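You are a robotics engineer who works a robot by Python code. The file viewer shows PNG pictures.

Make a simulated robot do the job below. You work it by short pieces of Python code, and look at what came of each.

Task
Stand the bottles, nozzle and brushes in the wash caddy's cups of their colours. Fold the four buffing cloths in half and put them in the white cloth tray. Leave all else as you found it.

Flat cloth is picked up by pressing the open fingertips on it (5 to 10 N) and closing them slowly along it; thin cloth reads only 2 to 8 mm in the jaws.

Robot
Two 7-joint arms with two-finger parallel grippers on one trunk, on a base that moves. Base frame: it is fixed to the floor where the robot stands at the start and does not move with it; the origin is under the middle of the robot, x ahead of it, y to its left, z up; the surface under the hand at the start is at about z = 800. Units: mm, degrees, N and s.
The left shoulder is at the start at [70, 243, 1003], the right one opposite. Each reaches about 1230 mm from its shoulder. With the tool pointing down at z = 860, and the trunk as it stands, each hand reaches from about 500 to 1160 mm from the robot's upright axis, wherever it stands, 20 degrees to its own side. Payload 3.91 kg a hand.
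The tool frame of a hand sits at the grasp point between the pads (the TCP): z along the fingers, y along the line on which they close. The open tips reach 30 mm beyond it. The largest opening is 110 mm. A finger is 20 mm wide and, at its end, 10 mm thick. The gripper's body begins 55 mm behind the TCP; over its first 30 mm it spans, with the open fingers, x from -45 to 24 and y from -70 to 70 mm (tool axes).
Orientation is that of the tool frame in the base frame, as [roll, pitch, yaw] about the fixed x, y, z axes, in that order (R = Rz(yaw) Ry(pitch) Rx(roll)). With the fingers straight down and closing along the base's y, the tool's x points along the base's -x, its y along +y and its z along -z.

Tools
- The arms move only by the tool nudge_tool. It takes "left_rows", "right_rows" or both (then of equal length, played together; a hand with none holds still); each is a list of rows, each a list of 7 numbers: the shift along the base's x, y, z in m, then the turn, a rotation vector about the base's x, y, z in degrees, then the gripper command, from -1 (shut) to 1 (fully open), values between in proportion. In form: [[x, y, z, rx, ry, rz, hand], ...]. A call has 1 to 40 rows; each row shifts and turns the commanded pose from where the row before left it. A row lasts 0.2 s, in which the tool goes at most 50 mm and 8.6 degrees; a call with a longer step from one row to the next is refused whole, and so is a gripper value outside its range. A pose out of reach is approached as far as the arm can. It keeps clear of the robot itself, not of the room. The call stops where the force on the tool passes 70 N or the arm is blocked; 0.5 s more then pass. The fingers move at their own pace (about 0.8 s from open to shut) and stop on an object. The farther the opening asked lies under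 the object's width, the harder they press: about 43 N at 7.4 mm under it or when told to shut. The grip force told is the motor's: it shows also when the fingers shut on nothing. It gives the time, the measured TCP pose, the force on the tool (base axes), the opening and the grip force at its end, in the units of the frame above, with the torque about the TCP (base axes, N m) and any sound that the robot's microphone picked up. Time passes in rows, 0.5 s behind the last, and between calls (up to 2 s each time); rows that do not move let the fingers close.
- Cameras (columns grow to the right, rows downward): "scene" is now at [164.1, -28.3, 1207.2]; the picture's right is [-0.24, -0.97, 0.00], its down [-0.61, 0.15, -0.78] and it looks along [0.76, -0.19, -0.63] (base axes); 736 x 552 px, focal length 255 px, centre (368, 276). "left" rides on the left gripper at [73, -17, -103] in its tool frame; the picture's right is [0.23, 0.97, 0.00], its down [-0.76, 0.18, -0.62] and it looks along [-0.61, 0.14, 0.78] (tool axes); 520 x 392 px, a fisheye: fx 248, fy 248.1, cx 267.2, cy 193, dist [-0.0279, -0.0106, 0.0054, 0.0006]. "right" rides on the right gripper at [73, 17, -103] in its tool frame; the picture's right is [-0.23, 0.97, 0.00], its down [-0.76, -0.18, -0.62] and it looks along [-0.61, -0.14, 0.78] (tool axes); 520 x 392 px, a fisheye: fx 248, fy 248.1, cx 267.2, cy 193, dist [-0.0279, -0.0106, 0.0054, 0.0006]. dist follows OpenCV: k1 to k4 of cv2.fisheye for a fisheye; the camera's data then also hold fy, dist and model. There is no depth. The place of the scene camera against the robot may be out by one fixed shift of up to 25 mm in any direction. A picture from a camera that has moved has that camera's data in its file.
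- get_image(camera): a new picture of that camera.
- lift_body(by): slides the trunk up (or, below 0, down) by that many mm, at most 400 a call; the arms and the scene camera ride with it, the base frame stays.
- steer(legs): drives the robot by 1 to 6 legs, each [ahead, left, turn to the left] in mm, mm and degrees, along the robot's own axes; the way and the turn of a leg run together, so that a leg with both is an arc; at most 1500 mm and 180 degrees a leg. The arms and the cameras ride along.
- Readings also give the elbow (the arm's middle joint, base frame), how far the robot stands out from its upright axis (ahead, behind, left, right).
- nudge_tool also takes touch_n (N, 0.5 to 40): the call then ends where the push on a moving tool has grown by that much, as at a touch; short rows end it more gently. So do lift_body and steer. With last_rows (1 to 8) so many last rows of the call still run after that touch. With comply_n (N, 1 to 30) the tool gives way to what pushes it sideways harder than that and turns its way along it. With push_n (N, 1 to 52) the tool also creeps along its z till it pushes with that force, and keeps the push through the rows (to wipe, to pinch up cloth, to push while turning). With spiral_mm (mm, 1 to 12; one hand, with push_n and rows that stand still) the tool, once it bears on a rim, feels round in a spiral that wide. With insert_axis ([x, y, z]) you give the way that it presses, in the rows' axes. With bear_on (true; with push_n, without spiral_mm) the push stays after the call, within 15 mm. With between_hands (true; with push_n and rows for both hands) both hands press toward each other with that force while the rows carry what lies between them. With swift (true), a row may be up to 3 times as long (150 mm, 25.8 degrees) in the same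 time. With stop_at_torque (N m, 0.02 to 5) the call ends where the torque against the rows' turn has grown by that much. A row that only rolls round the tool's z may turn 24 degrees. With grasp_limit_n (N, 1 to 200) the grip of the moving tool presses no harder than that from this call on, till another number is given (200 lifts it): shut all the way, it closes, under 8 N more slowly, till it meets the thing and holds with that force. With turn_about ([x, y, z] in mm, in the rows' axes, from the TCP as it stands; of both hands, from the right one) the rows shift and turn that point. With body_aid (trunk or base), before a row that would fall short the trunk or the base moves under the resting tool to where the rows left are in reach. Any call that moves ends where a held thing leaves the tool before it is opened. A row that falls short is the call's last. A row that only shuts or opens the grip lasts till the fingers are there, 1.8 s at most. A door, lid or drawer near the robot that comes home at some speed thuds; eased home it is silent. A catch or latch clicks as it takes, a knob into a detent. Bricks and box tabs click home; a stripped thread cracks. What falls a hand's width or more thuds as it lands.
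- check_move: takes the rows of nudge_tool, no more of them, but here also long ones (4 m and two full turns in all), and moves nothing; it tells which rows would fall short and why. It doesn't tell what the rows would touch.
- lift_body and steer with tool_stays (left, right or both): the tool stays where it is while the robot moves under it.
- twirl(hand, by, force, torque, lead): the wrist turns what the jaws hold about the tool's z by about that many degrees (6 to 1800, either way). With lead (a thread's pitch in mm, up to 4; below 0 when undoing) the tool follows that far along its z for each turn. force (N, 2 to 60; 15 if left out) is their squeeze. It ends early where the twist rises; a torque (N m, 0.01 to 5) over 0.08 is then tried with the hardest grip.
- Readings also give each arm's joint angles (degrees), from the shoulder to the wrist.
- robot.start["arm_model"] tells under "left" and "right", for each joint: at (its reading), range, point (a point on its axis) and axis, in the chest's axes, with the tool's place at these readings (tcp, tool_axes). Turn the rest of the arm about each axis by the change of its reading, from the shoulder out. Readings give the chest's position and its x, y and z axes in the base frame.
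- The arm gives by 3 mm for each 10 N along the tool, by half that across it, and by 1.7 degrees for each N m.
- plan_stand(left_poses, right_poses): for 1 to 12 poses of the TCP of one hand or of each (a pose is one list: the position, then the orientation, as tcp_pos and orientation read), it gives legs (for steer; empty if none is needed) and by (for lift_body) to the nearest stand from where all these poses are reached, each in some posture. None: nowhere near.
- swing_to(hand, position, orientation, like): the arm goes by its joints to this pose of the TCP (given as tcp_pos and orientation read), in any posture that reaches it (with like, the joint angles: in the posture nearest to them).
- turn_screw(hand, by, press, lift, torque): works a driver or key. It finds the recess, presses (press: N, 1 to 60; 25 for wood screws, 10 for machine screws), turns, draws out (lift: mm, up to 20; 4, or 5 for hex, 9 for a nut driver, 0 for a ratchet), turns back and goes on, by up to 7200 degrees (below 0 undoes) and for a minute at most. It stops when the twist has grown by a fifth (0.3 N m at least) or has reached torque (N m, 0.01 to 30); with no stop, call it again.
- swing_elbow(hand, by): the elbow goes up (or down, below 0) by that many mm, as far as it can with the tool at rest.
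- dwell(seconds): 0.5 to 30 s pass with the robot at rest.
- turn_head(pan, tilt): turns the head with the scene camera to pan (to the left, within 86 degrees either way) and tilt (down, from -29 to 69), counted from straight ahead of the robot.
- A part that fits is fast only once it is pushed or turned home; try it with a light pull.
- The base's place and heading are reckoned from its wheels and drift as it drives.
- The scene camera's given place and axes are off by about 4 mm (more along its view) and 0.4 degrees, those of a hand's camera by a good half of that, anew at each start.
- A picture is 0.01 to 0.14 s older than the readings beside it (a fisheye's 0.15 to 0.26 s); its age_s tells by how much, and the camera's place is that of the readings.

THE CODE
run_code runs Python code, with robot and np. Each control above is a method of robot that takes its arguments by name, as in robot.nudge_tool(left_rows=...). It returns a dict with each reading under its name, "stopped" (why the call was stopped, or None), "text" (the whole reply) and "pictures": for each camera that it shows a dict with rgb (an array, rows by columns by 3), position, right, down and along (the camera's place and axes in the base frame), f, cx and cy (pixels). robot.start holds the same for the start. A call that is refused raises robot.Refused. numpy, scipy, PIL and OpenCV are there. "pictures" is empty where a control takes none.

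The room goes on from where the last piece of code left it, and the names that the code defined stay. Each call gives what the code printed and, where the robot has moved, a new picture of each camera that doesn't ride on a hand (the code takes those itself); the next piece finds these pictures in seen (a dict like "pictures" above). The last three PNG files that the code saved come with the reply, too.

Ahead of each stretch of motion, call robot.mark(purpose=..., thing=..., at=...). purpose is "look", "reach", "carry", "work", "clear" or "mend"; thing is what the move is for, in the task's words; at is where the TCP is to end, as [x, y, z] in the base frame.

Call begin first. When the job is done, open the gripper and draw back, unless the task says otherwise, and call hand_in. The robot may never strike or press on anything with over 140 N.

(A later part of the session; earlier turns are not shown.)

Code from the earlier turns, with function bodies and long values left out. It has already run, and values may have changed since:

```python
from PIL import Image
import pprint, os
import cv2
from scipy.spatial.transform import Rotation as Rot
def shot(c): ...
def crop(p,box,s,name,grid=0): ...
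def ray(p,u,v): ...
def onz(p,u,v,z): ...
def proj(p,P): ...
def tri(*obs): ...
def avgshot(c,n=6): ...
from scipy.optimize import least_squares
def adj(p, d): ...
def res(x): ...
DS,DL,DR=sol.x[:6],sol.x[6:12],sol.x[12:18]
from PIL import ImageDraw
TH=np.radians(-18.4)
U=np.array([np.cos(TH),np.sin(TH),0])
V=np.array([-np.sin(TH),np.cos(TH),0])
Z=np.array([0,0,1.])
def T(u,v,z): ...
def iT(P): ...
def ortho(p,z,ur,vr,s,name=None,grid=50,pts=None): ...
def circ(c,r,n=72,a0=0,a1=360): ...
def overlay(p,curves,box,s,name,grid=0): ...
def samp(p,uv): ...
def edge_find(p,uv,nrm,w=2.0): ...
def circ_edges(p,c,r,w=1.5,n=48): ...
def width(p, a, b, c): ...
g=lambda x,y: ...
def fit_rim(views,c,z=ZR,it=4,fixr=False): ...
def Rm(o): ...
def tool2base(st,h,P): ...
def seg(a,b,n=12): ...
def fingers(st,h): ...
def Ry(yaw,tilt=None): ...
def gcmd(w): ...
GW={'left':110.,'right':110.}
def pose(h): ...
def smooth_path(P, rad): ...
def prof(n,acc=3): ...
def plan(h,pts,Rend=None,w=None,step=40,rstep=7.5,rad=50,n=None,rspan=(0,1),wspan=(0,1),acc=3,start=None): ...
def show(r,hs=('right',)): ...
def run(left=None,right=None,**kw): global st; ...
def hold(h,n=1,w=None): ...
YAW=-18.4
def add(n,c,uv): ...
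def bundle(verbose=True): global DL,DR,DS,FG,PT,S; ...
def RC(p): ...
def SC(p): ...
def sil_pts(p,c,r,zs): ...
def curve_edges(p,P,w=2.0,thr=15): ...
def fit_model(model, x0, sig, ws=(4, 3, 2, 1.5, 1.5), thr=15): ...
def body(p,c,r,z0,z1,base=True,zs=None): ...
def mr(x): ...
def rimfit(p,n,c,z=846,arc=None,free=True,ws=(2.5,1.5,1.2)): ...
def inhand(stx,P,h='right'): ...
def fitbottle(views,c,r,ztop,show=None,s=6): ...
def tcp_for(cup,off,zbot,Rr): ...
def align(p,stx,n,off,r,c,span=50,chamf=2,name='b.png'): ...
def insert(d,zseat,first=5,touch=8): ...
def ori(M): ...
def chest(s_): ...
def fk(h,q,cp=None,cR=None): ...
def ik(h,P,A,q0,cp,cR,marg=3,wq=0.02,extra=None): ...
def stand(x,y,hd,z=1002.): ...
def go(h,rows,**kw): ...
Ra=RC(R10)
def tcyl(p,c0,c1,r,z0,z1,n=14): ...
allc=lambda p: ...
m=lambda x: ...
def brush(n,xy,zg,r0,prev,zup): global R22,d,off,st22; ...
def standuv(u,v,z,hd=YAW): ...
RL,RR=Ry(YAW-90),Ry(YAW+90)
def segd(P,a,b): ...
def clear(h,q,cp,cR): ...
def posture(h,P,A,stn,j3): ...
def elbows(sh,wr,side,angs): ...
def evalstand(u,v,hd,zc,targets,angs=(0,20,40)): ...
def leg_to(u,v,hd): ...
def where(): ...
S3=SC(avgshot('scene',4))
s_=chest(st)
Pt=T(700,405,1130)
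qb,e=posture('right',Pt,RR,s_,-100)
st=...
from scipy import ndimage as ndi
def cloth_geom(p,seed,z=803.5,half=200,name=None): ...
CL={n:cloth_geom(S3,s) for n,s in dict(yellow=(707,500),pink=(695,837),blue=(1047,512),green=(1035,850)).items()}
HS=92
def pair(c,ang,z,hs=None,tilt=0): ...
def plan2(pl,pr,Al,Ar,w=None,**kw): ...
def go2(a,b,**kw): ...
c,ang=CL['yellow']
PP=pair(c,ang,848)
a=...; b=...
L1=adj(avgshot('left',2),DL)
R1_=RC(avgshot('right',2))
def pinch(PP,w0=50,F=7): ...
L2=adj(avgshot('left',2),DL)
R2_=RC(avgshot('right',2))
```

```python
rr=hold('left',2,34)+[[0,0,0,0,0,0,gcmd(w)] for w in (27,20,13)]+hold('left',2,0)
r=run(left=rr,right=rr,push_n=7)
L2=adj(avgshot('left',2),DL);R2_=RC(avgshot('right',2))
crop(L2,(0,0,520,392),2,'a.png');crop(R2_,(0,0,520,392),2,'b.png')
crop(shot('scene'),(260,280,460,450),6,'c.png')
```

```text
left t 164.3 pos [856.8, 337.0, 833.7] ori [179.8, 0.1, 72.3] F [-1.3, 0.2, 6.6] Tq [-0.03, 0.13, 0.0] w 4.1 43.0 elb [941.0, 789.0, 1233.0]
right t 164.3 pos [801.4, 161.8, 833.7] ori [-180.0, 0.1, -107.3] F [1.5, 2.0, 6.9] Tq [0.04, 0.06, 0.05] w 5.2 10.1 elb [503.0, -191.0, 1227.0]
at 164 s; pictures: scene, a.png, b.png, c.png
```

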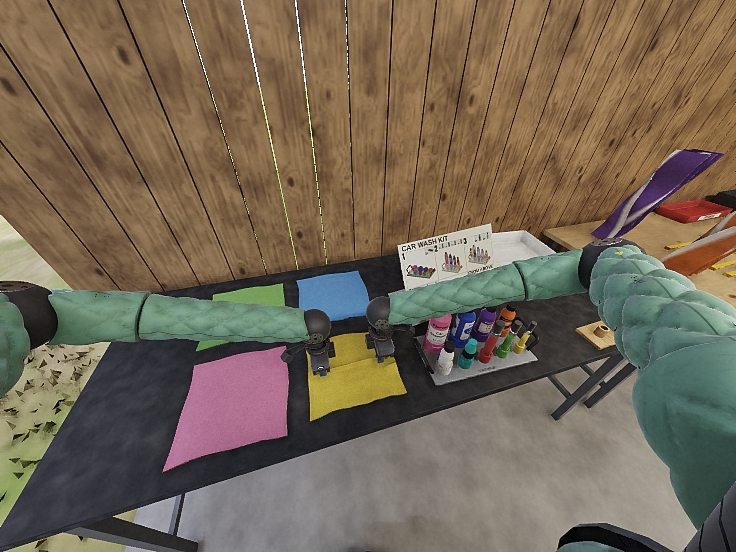

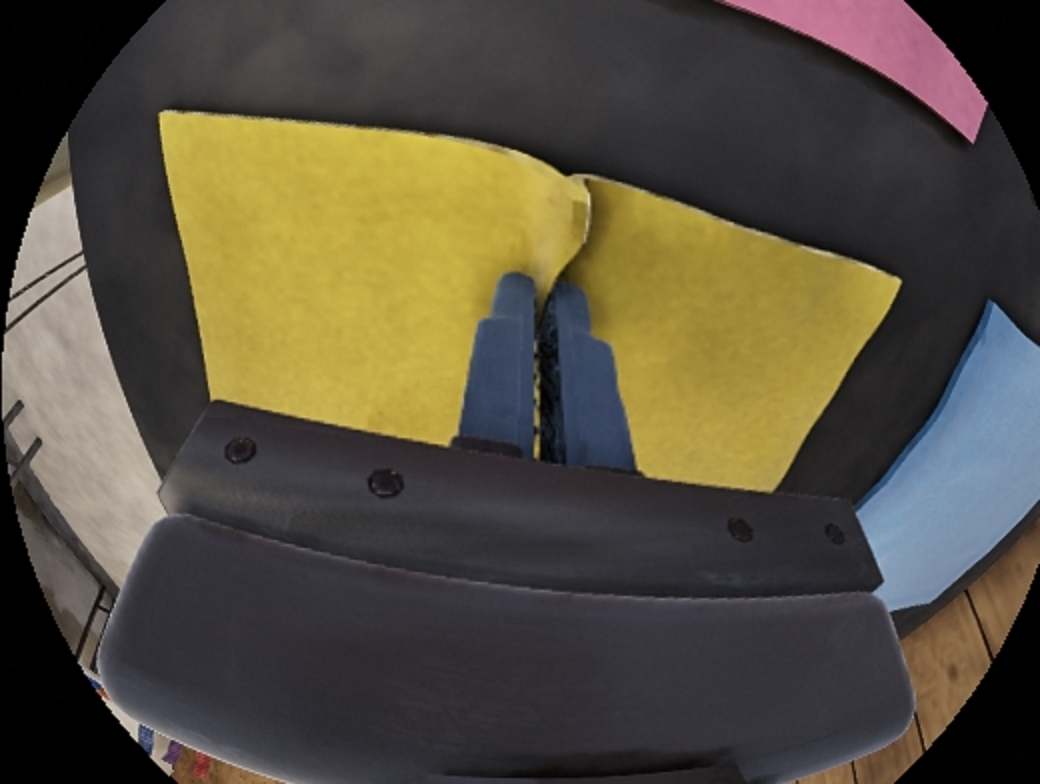

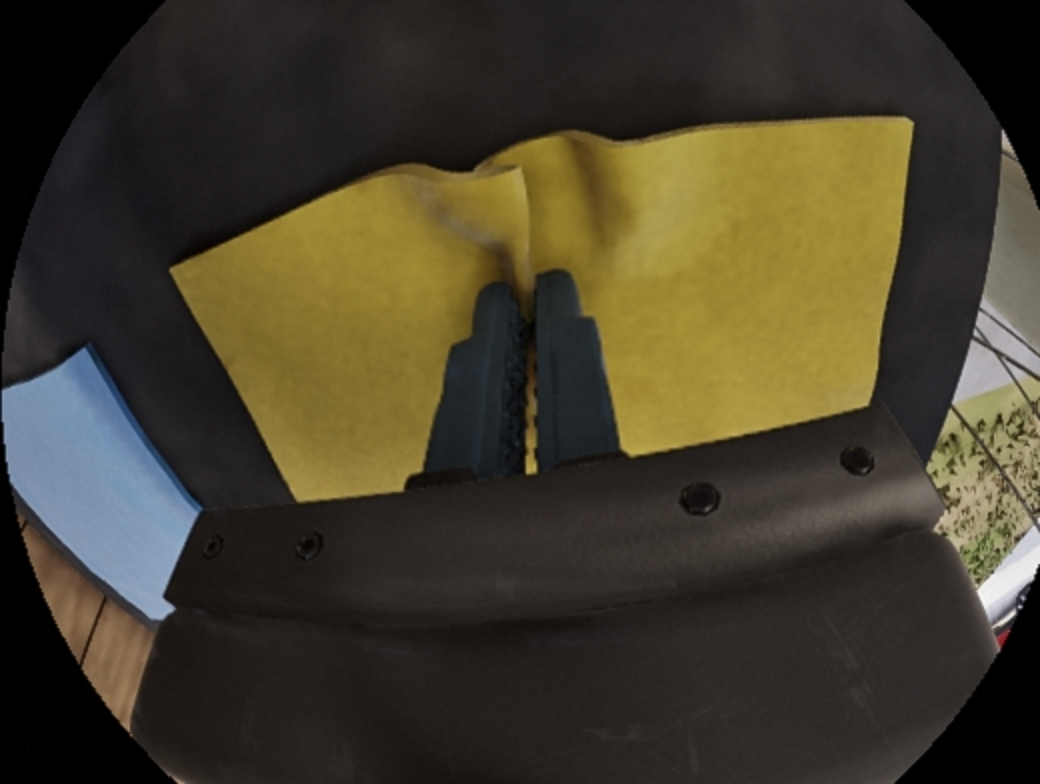

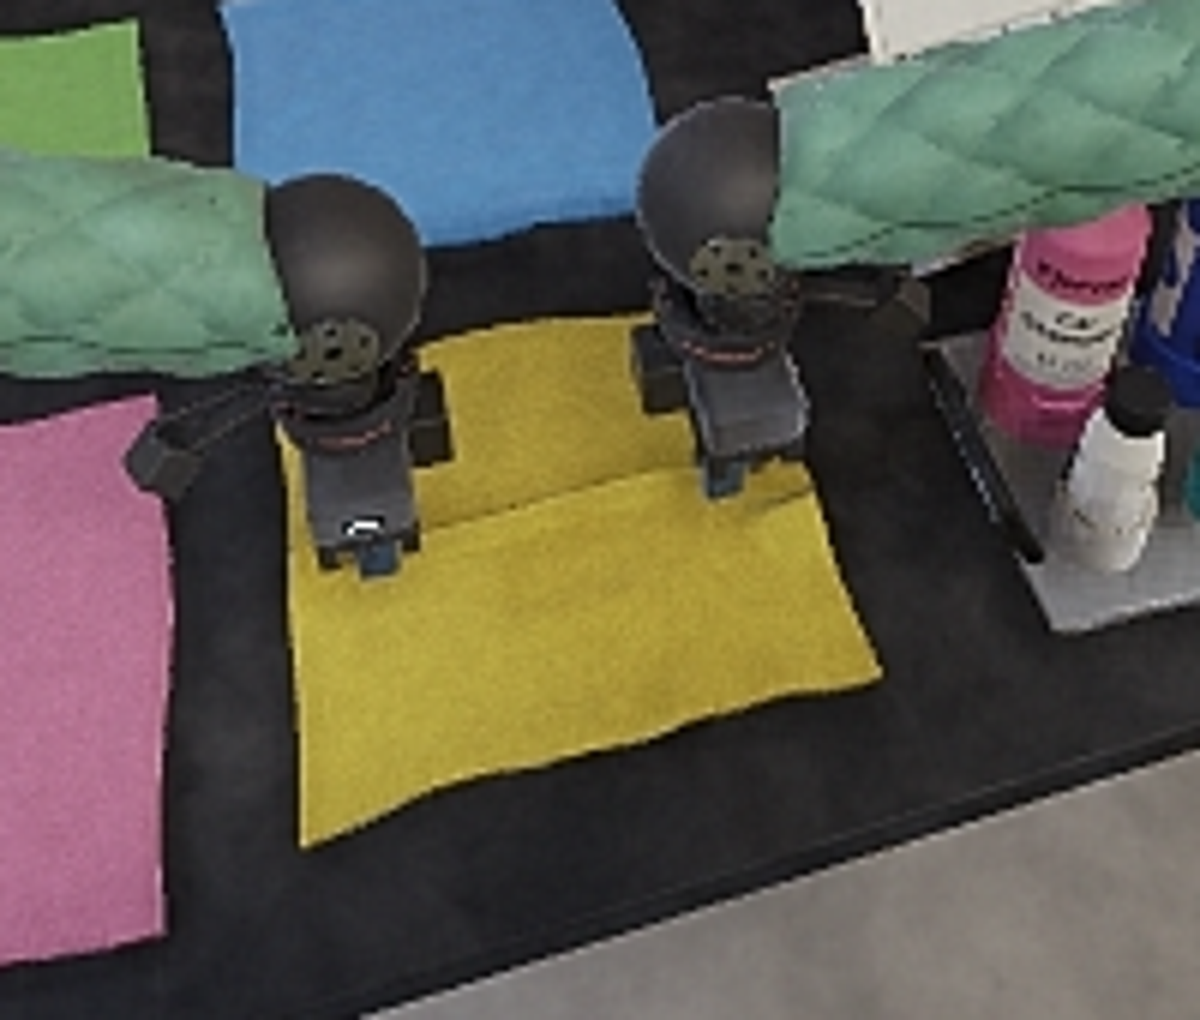

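```python
def both(dpts,rot=None,**kw):
    # same relative path (table axes) for both hands
    pl,Al=pose('left');pr,Ar=pose('right')
    Q=np.eye(3) if rot is None else Rot.from_rotvec(np.radians(rot)).as_matrix()
    return plan2([pl+T(*d) for d in dpts],[pr+T(*d) for d in dpts],Q@Al,Q@Ar,**kw)
robot.mark(purpose='work',thing='yellow buffing cloth',at=T(708,500,1010).tolist())
a,b=both([(0,0,180)],step=22)
r=go2(hold('left',1)+a,hold('right',1)+b)
L2=adj(avgshot('left',2),DL);R2_=RC(avgshot('right',2))
crop(L2,(0,0,520,392),2,'a.png');crop(R2_,(0,0,520,392),2,'b.png')
crop(shot('scene'),(250,230,470,430),6,'c.png')
```

```text
left t 167.2 pos [856.8, 336.4, 1010.9] ori [-179.8, -0.1, 72.3] F [0.4, -0.3, -0.1] Tq [-0.07, 0.06, -0.01] w 4.1 43.3 elb [951.0, 814.0, 1334.0]
right t 167.2 pos [801.0, 161.4, 1010.5] ori [-179.6, 0.0, -107.3] F [0.4, 0.7, -0.5] Tq [-0.01, 0.05, 0.01] w 5.2 9.4 elb [482.0, -215.0, 1309.0]
base uv [ 87.8 588. ] hd 0.2 {'left': ([707.0, 590.0, 1011.0], 'elb', [645.0, 1073.0, 1334.0], [89.0, 29.9, -105.8, 117.3, 81.3, -76.0, -0.8]), 'right': ([709.0, 406.0, 1010.0], 'elb', [525.0, -52.0, 1309.0], [84.4, 51.5, -101.2, 123.7, 77.4, -78.9, -17.1])}
at 168 s; pictures: scene, a.png, b.png, c.png
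```

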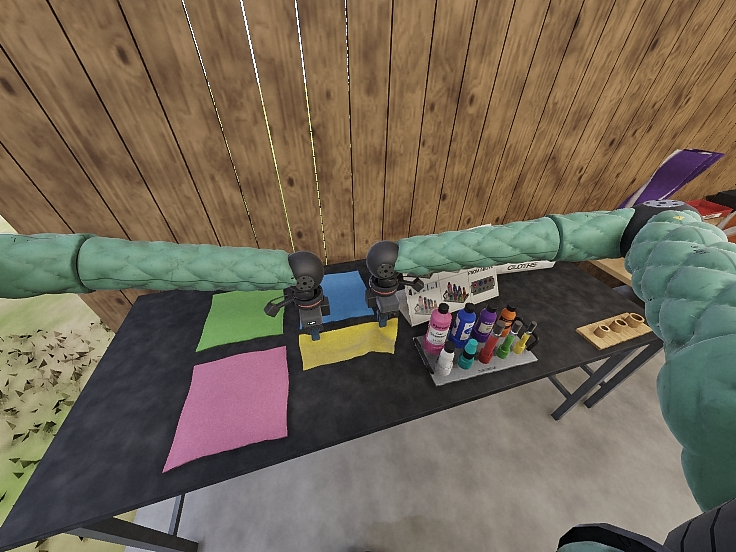

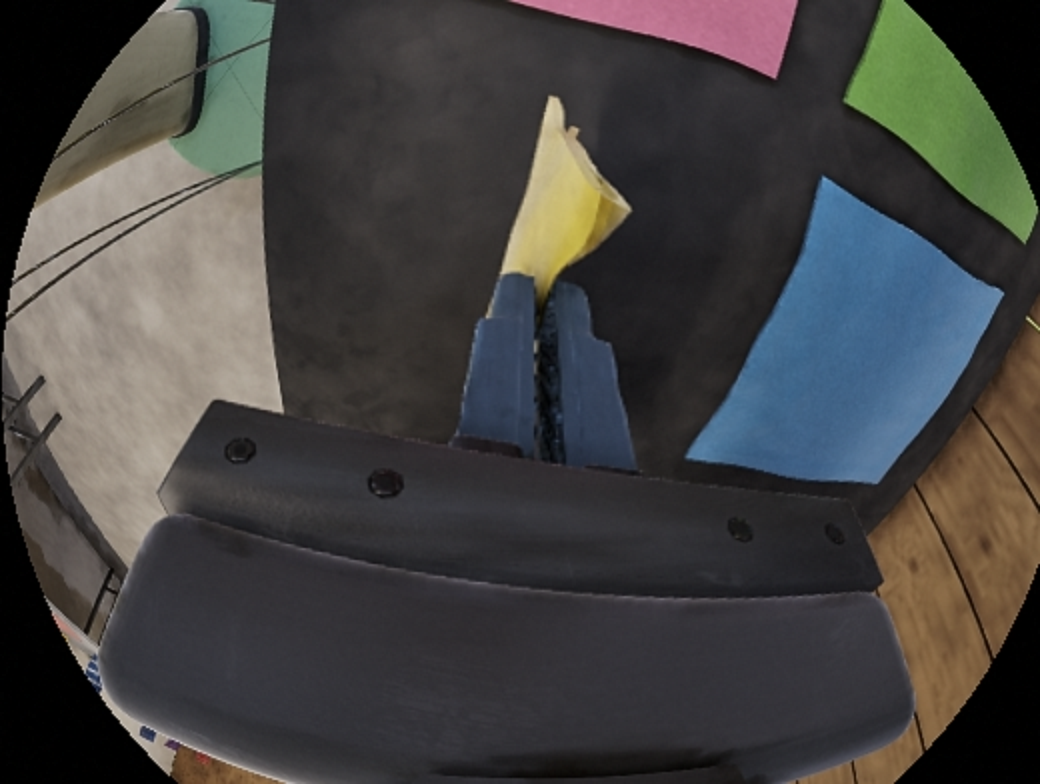

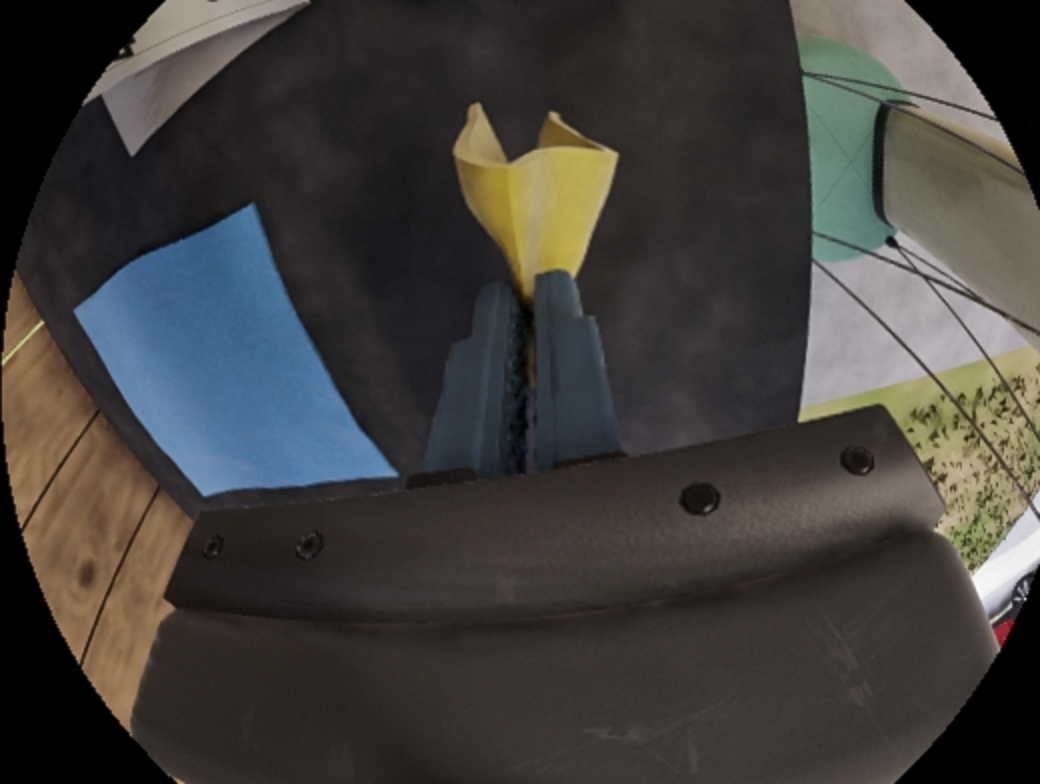

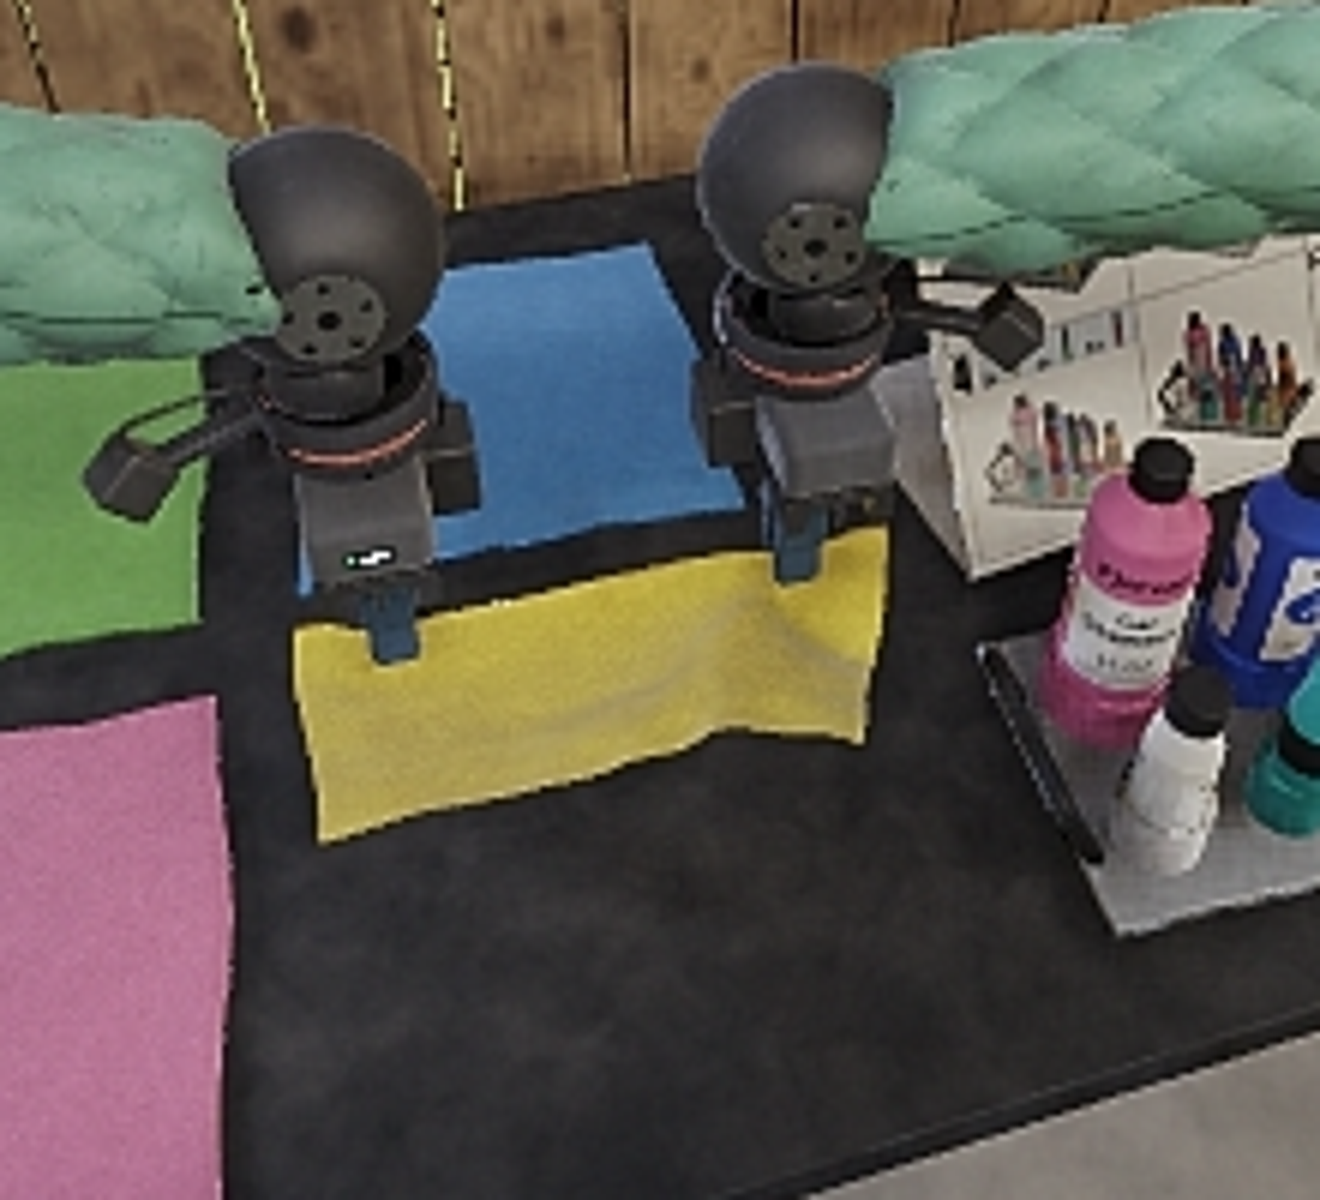

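```python
def pstate():
    pl,Al=pose('left');pr,Ar=pose('right')
    tl,tr=iT(pl+Al[:,2]*30),iT(pr+Ar[:,2]*30);c=(tl+tr)/2;d=tl-tr
    ang=np.degrees(np.arctan2(-d[0],d[1]));zz=iT(Al[:,2]+Ar[:,2])/2
    a=np.radians(ang);tilt=np.degrees(np.arcsin(zz[0]*np.cos(a)+zz[1]*np.sin(a)))
    return np.array([*c,ang,tilt,np.hypot(d[0],d[1])/2])
def pposes(s):
    PP=pair(s[:2],s[3],s[2],s[5],s[4]);return {h:(P-A[:,2]*30,A) for h,(P,A) in PP.items()}
def prows(states,w=None):
    # states: dense list of pair states (fingertip centre u,v,z, angle, tilt, half spacing)
    out={}
    for h in('left','right'):
        P0,A0=pose(h);Ps,As=pposes(pstate())[h];dP=P0-Ps;dA=Rot.from_matrix(A0@As.T).as_rotvec();rows=[];n=len(states)
        for i,s in enumerate(states):
            P,A=pposes(s)[h];f=max(0,1-(i+1)/min(n,4));P=P+dP*f;A=Rot.from_rotvec(dA*f).as_matrix()@A
            ww=GW[h] if w is None else (w[i] if np.ndim(w) else w)
            rows.append([*((P-P0)/1000),*Rot.from_matrix(A@A0.T).as_rotvec(degrees=True),gcmd(ww)]);P0,A0=P,A
        out[h]=rows
    return out['left'],out['right']
def ppath(wps,step=40,rad=50,acc=3,start=None,rstep=6):
    s0=pstate() if start is None else np.array(start,float);W=np.array([1,1,1,step/rstep,step/rstep,1.])
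    D=smooth_path([s0*W]+[np.array(w,float)*W for w in wps],rad)
    s=np.r_[0,np.cumsum(np.linalg.norm(np.diff(D,axis=0),axis=1))]
    for m in range(1,100):
        f=prof(m,acc)
        if np.diff(f).max()*s[-1]<=step: break
    return [np.array([np.interp(x*s[-1],s,D[:,k]) for k in range(6)])/W for x in f[1:]]
s0=pstate();print(s0)
robot.mark(purpose='carry',thing='yellow buffing cloth',at=T(1080,-365,846).tolist())
a,b=prows(ppath([[s0[0],s0[1],1185,s0[3],0,s0[5]]],step=40))
r=go2(a,b)
if r and not r['stopped']:
    lg=leg_to(255,-620,18);print(lg)
    r=robot.steer(legs=[lg]);st=r;show(r,('left','right'));where()
    S4=SC(avgshot('scene',4));crop(S4,(0,0,736,552),2,'a.png',20)
```

```text
[708.  497.8 980.7   0.8   0.1  91.9]
left t 169.9 pos [856.7, 337.1, 1215.1] ori [179.7, 0.1, 72.3] F [0.4, -0.3, -0.1] Tq [-0.06, 0.07, -0.01] w 4.1 43.4 elb [941.0, 834.0, 1444.0]
right t 169.9 pos [800.8, 161.7, 1214.8] ori [179.8, 0.2, -107.3] F [0.6, 0.8, -0.6] Tq [0.0, 0.06, 0.01] w 5.2 9.9 elb [470.0, -219.0, 1403.0]
base uv [ 87.8 588. ] hd 0.2 {'left': ([706.0, 590.0, 1215.0], 'elb', [630.0, 1088.0, 1444.0], [101.6, 31.8, -95.6, 119.8, 97.9, -85.3, -2.2]), 'right': ([709.0, 406.0, 1215.0], 'elb', [515.0, -59.0, 1403.0], [98.5, 52.8, -92.4, 125.7, 96.4, -90.3, -18.0])}
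[-26.05529108017914, -1224.129886527364, 17.8]
left t 177.5 pos [683.6, -639.8, 1214.7] ori [179.7, 0.1, 91.8] F [0.3, 0.0, -0.1] Tq [-0.08, 0.03, -0.1] w 4.1 43.3 elb [598.0, -142.0, 1444.0]
right t 177.5 pos [688.8, -823.6, 1214.8] ori [179.8, 0.2, -88.1] F [0.1, 0.6, -0.6] Tq [-0.01, 0.01, -0.02] w 5.2 9.5 elb [502.0, -1291.0, 1403.0]
base uv [ 272.2 -596.1] hd 19.3 {'left': ([851.0, -391.0, 1215.0], 'elb', [612.0, 54.0, 1444.0], [101.5, 31.9, -95.6, 119.8, 97.9, -85.3, -2.1]), 'right': ([914.0, -564.0, 1215.0], 'elb', [884.0, -1067.0, 1403.0], [98.5, 52.7, -92.4, 125.7, 96.4, -90.3, -17.9])}
at 178 s; pictures: scene, a.png
```

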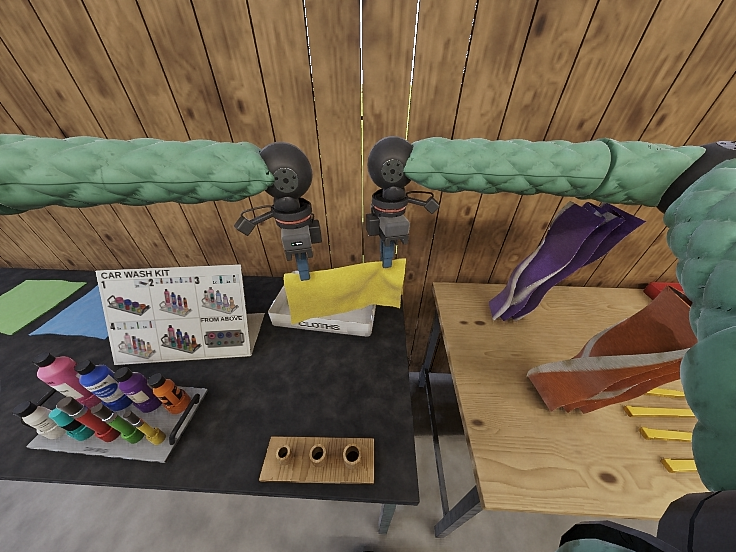

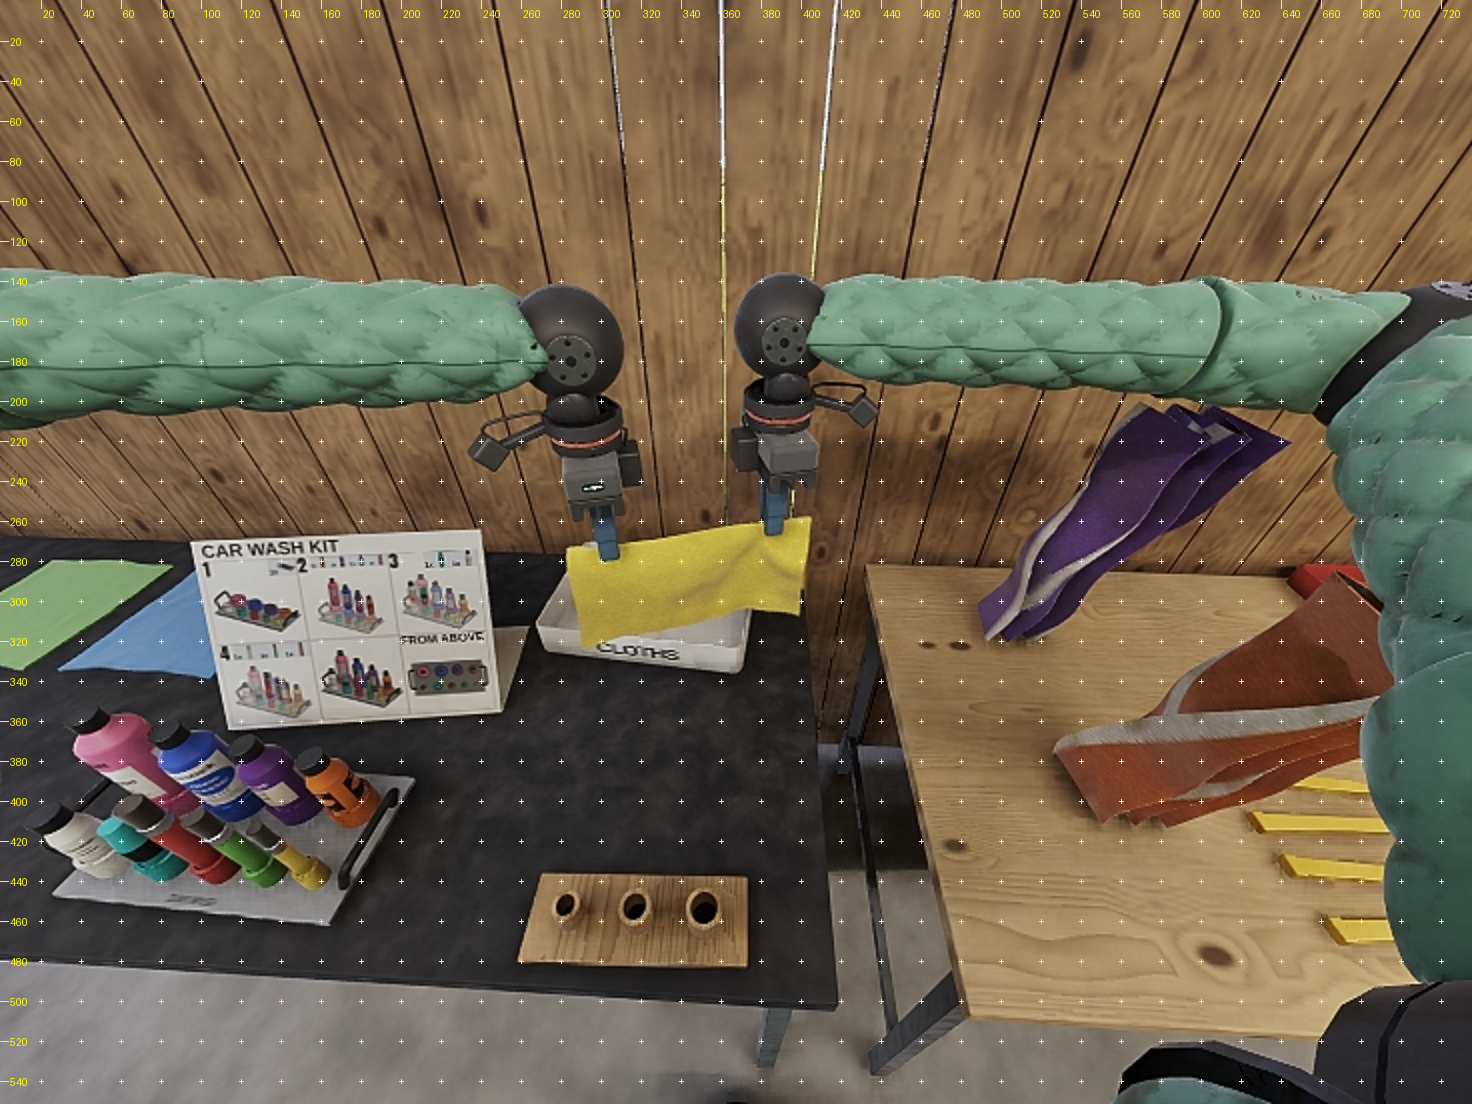

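```python
crop(S4,(235,255,415,370),8,'a.png',10)
crop(S4,(10,370,420,510),3.6,'b.png',20)
crop(S3,(470,200,600,310),9,'c.png',10)
for a,b in (((675,150),(572,201)),((725,154),(645,220)),((657,265),(526,373))):
    x=tri((S3,*a),(S4,*b));print(iT(x[0]),x[1])
```

```text
[ 1110.  -1028.8  1275.7] [0.9, 0.9]
[  995.1 -1118.4  1282.6] [2.0, 2.0]
[ 878.5 -999.1  833.6] [9.2, 9.2]
at 178 s; pictures: a.png, b.png, c.png
```

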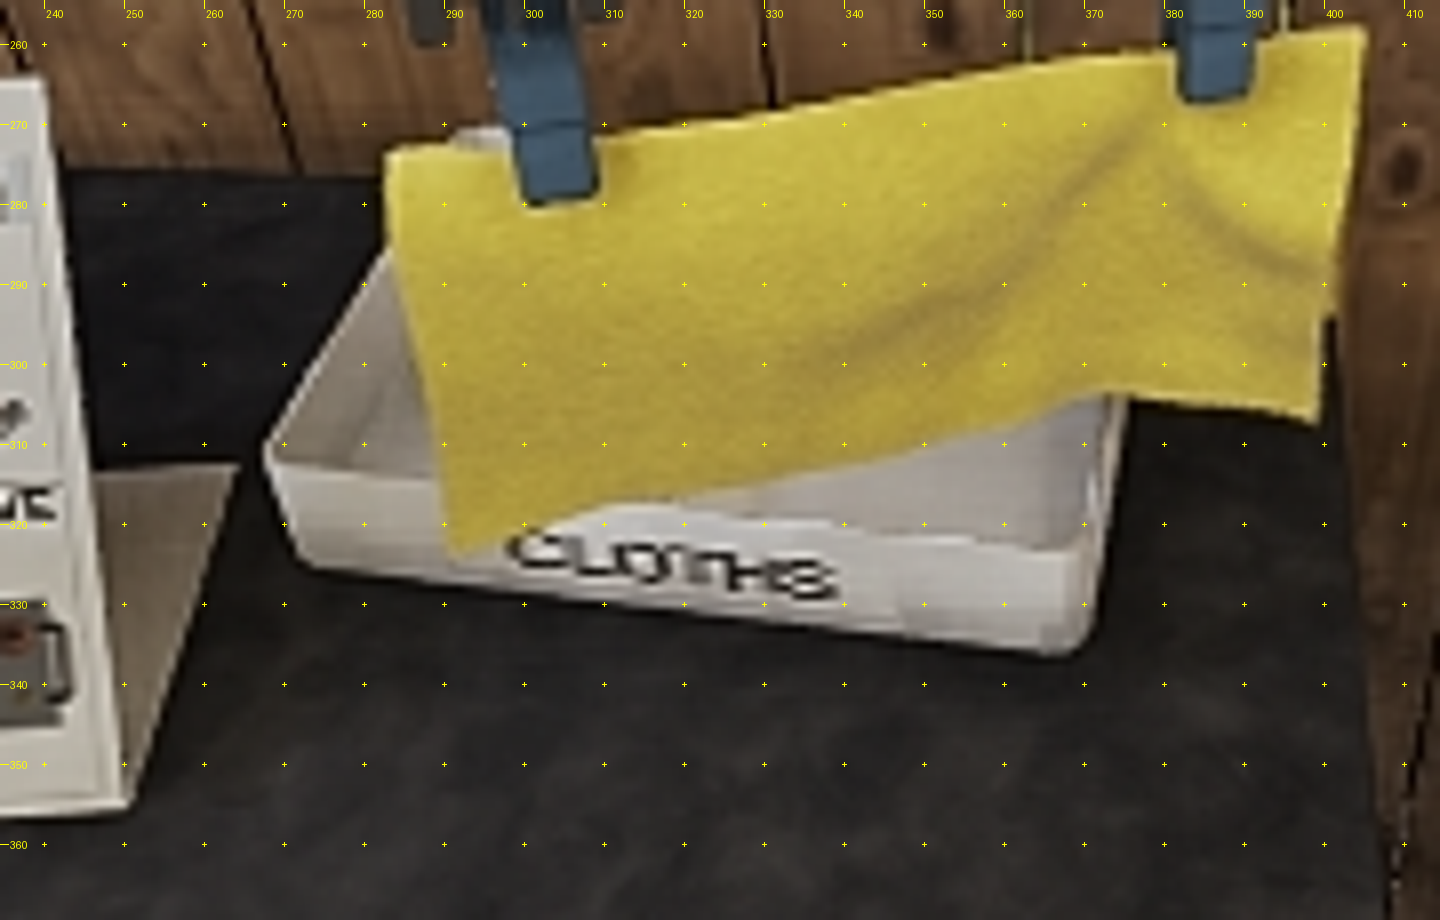

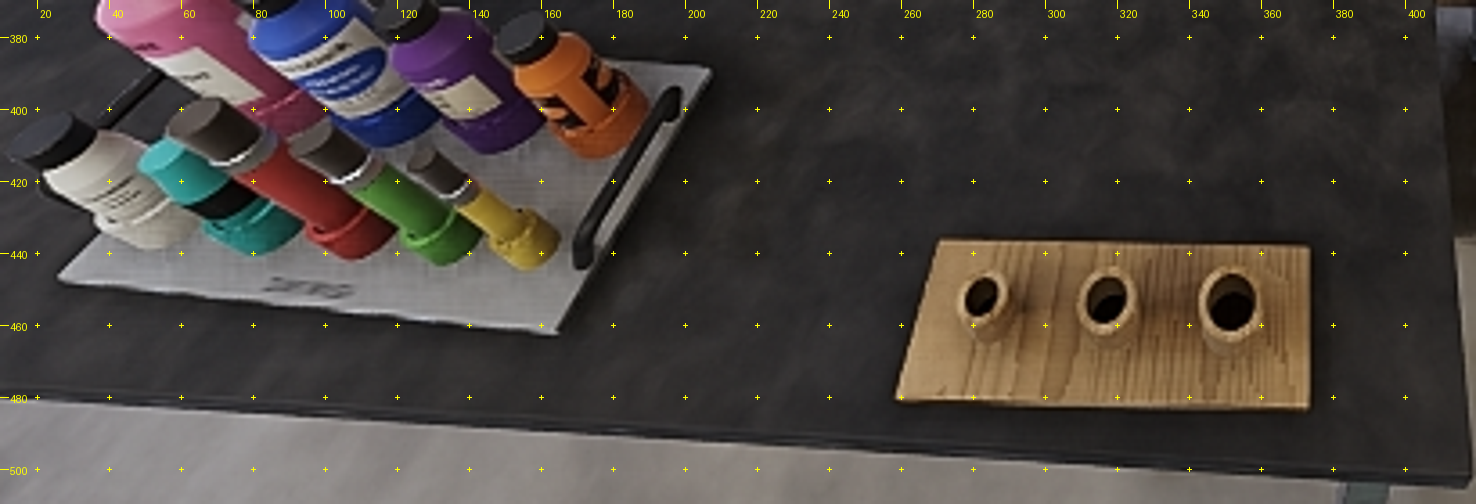

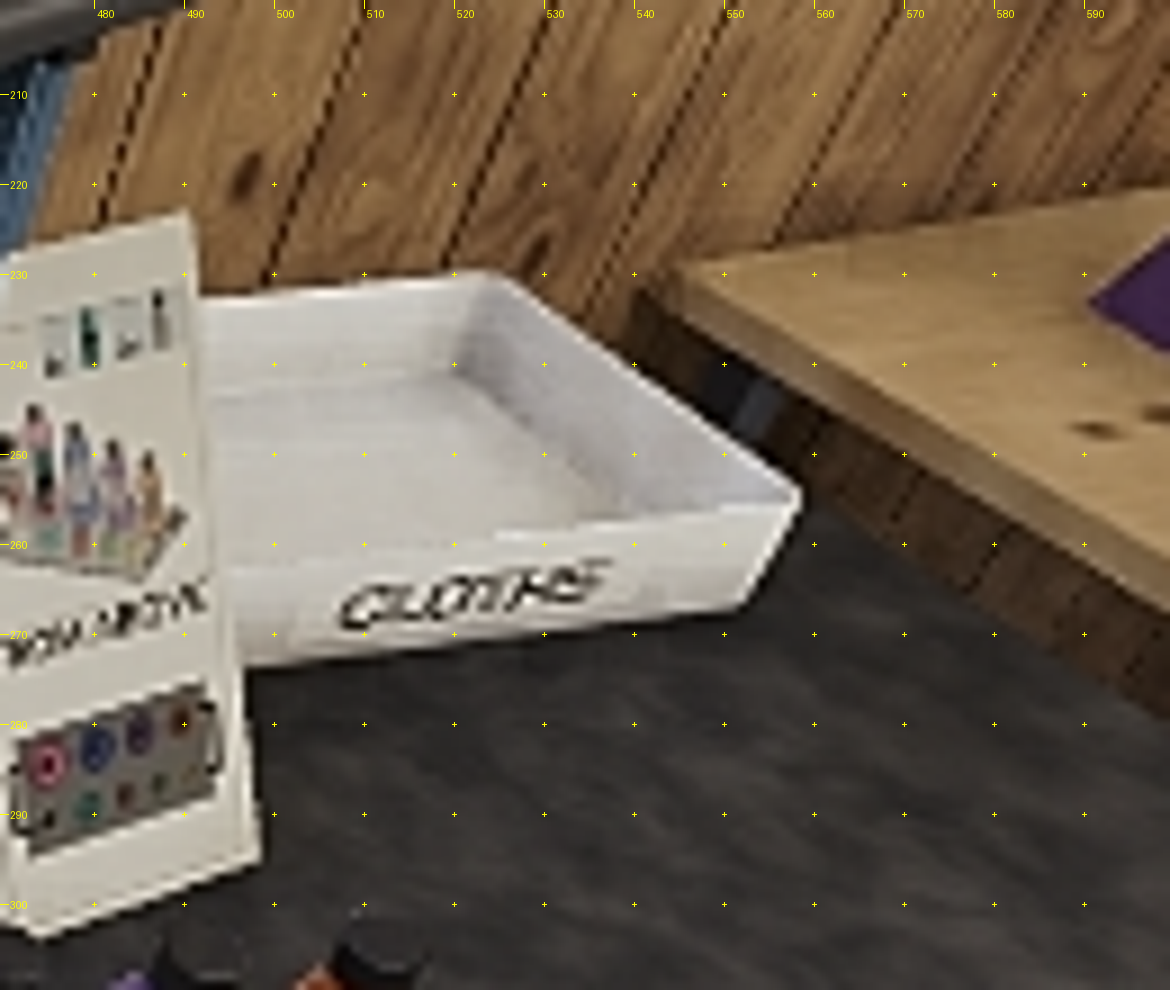

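```python
O=np.zeros(3);YAW0=-18.4
def setframe(o,yaw):
    global O,YAW,U,V,TH
    O=np.array([o[0],o[1],0.]);YAW=yaw;TH=np.radians(yaw);U=np.array([np.cos(TH),np.sin(TH),0]);V=np.array([-np.sin(TH),np.cos(TH),0])
def Tv(u,v,z): return U*u+V*v+Z*z
def T(u,v,z): return O+Tv(u,v,z)
def iTv(P): P=np.array(P,float);return np.array([P@U,P@V,P[2]])
def iT(P): return iTv(np.array(P,float)-O)
def ortho(p,z,ur,vr,s,name=None,grid=50):
    us=np.arange(ur[1],ur[0],-1/s);vs=np.arange(vr[1],vr[0],-1/s)
    uu,vv=np.meshgrid(us,vs,indexing='ij');P=O+uu[...,None]*U+vv[...,None]*V+Z*z
    uv=proj(p,P.reshape(-1,3)).reshape(len(us),len(vs),2).astype(np.float32)
    uv[((P-p['position'])@p['along'])<=0]=-100
    im=cv2.remap(p['rgb'],uv[...,0],uv[...,1],cv2.INTER_CUBIC)
    if name:
        I=Image.fromarray(im);d=ImageDraw.Draw(I)
        for u in range(int(np.ceil(ur[0]/grid))*grid,int(ur[1]),grid):
            Y=(ur[1]-u)*s; d.text((2,Y-5),str(u),fill=(255,0,0))
            for v in range(int(np.ceil(vr[0]/grid))*grid,int(vr[1]),grid):
                X=(vr[1]-v)*s; d.line([(X-3,Y),(X+3,Y)],fill=(255,60,60));d.line([(X,Y-3),(X,Y+3)],fill=(255,60,60))
        for v in range(int(np.ceil(vr[0]/grid))*grid,int(vr[1]),grid): d.text(((vr[1]-v)*s-8,2),str(v),fill=(255,0,0))
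        I.save(name)
    return im
def pair(c,ang,z,hs=None,tilt=0):
    hs=HS if hs is None else hs
    a=np.radians(ang);e=np.array([-np.sin(a),np.cos(a)]);ax=Tv(*e,0)
    return {h:(T(*(np.array(c)+s*hs*e),z),Ry(YAW+ang-90*s,-tilt*ax)) for h,s in (('left',1),('right',-1))}
def pstate():
    pl,Al=pose('left');pr,Ar=pose('right')
    tl,tr=iT(pl+Al[:,2]*30),iT(pr+Ar[:,2]*30);c=(tl+tr)/2;d=tl-tr
    ang=np.degrees(np.arctan2(-d[0],d[1]));zz=iTv(Al[:,2]+Ar[:,2])/2
    a=np.radians(ang);tilt=np.degrees(np.arcsin(zz[0]*np.cos(a)+zz[1]*np.sin(a)))
    return np.array([*c,ang,tilt,np.hypot(d[0],d[1])/2])
# tray seen before the drive, in the old frame
trS3={'NR':iT(onz(S3,558.7,254.7,871)),'FR':iT(onz(S3,524,229.7,871)),'far':iT(onz(S3,492,232.7,871)),'FRfloor':iT(onz(S3,520.5,241,804))};print(trS3)
LM={'boardFL':(659.1,-313.9,812.5),'boardFR':(678.7,-571.3,812.5),'cadNR':(586.4,-84.5,812),'cadFR':(763.7,-83.7,812),'cardR':(886.6,-157.6,802.9),'cardL':(815.1,257.2,803)}
def register(p,px,lm):
    A=np.array([lm[n][:2] for n in px]);B=np.array([onz(p,*uv,lm[n][2])[:2] for n,uv in px.items()])
    def f(x):
        c,s=np.cos(np.radians(x[2])),np.sin(np.radians(x[2]));return (A@np.array([[c,s],[-s,c]])+x[:2]-B).ravel()
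    s=least_squares(f,[O[0],O[1],YAW],loss='soft_l1');setframe(s.x[:2],s.x[2]);print('frame',s.x.round(2).tolist(),'res',s.fun.round(1))
register(S4,dict(boardFL=(270.3,435.8),boardFR=(373.8,438),cadNR=(164.3,461.3),cadFR=(207.2,388.1),cardR=(251,355.3),cardL=(114,364)),LM)
where()
for n,uv,z in (('NLtop',(267.3,311.5),871),('NRtop',(371.5,324),871),('NLbot',(272,325.3),800.5),('NRbot',(369.5,336.7),800.5),('FLtop',(292,270.4),871),('Lside',(283,286),871),('Rside',(375.3,304),871),('cardfoot',(264.5,312.3),801)): print(n,iT(onz(S4,*uv,z)))
```

```text
{'NR': array([1003.4, -543.8,  871. ]), 'FR': array([1248.4, -555.9,  871. ]), 'far': array([1258.9, -365.9,  871. ]), 'FRfloor': array([1241.8, -558.3,  804. ])}
frame [2.13, 7.46, -18.03] res [-0.5 -0.3  1.8  2.3  1.6  1.1 -0.   0.3 -0.4 -1.2 -2.3 -2.2]
base uv [ 268.6 -605.5] hd 18.9 {'left': ([848.0, -405.0, 1215.0], 'elb', [613.0, 42.0, 1444.0], [101.5, 31.9, -95.6, 119.8, 97.9, -85.3, -2.1]), 'right': ([910.0, -578.0, 1215.0], 'elb', [877.0, -1080.0, 1403.0], [98.5, 52.7, -92.4, 125.7, 96.4, -90.3, -17.9])}
NLtop [1020.2 -174.1  871. ]
NRtop [ 997.3 -543.1  871. ]
NLbot [1017.7 -175.5  800.5]
NRbot [ 999.1 -536.9  800.5]
FLtop [1259.7 -185.   871. ]
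Lside [1158.1 -181.8  871. ]
Rside [1092.6 -549.7  871. ]
cardfoot [1077.5 -122.5  801. ]
at 178 s; pictures: none, as the robot has not moved
```

```python
TA=-3.1;TC=np.array([1132,-367.]);TD=np.array([np.cos(np.radians(TA)),np.sin(np.radians(TA))])
def ts(s,z,tilt=15,hs=None): return [*(TC+TD*s),z,TA,tilt,HS if hs is None else hs]
def cardclear():
    P=[T(*(np.array(a)*(1-s)+np.array(b)*s)) for a,b in (((959,282,1065),(1037,-132,1066)),((959,282,1065),(815,257,800)),((959,282,1065),(1006,287,800)),((1037,-132,1066),(887,-157,800)),((1037,-132,1066),(1080,-124,800))) for s in np.linspace(0,1,25)]
    out={}
    for h in('left','right'):
        p,A=pose(h);wr=p-A[:,2]*190;out[h]=round(segd(P,np.array(st[h+'_elbow']),wr)-58)
    print('forearm clearance to card',out)
def views3(box=None,s=6):
    global La,Ra,Sa
    La=adj(avgshot('left',2),DL);Ra=RC(avgshot('right',2));Sa=SC(avgshot('scene',3))
    crop(La,(0,0,520,300),2,'a.png');crop(Ra,(0,0,520,300),2,'b.png')
    im=Image.new('RGB',(1040,1200));im.paste(Image.open('a.png'),(0,0));im.paste(Image.open('b.png'),(0,600));im.save('a.png');os.remove('b.png')
    if box is None:
        uv=proj(Sa,[T(*pstate()[:3])])[0].astype(int);box=(uv[0]-100,uv[1]-80,uv[0]+100,uv[1]+70)
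    crop(Sa,box,s,'c.png')
a,b=prows(ppath([[1120,-385,1165,0,10,HS],ts(55,1030),ts(76,950)],step=38,rad=[90,50]))
r=go2(a,b);cardclear();print(pstate());views3()
```

```text
left t 182.4 pos [1060.8, -630.9, 978.7] ori [165.1, 0.2, 69.1] F [0.1, 0.1, 0.0] Tq [-0.02, 0.12, 0.06] w 4.1 43.1 elb [654.0, -269.0, 1291.0]
right t 182.4 pos [995.3, -801.3, 979.0] ori [-165.0, 0.0, -111.0] F [0.3, 0.3, -0.7] Tq [-0.02, 0.04, 0.02] w 5.2 9.2 elb [616.0, -1147.0, 1301.0]
base uv [ 268.6 -605.4] hd 18.9 {'left': ([1204.0, -279.0, 979.0], 'elb', [705.0, -61.0, 1291.0], [84.0, 17.3, -100.3, 66.8, 81.2, -63.0, -59.0]), 'right': ([1195.0, -462.0, 979.0], 'elb', [941.0, -908.0, 1301.0], [84.6, 33.2, -101.1, 84.5, 70.9, -71.7, -11.3])}
forearm clearance to card {'left': 99, 'right': 300}
[1207.2 -370.9  949.9   -3.    15.    91.2]
at 183 s; pictures: scene, a.png, c.png
```

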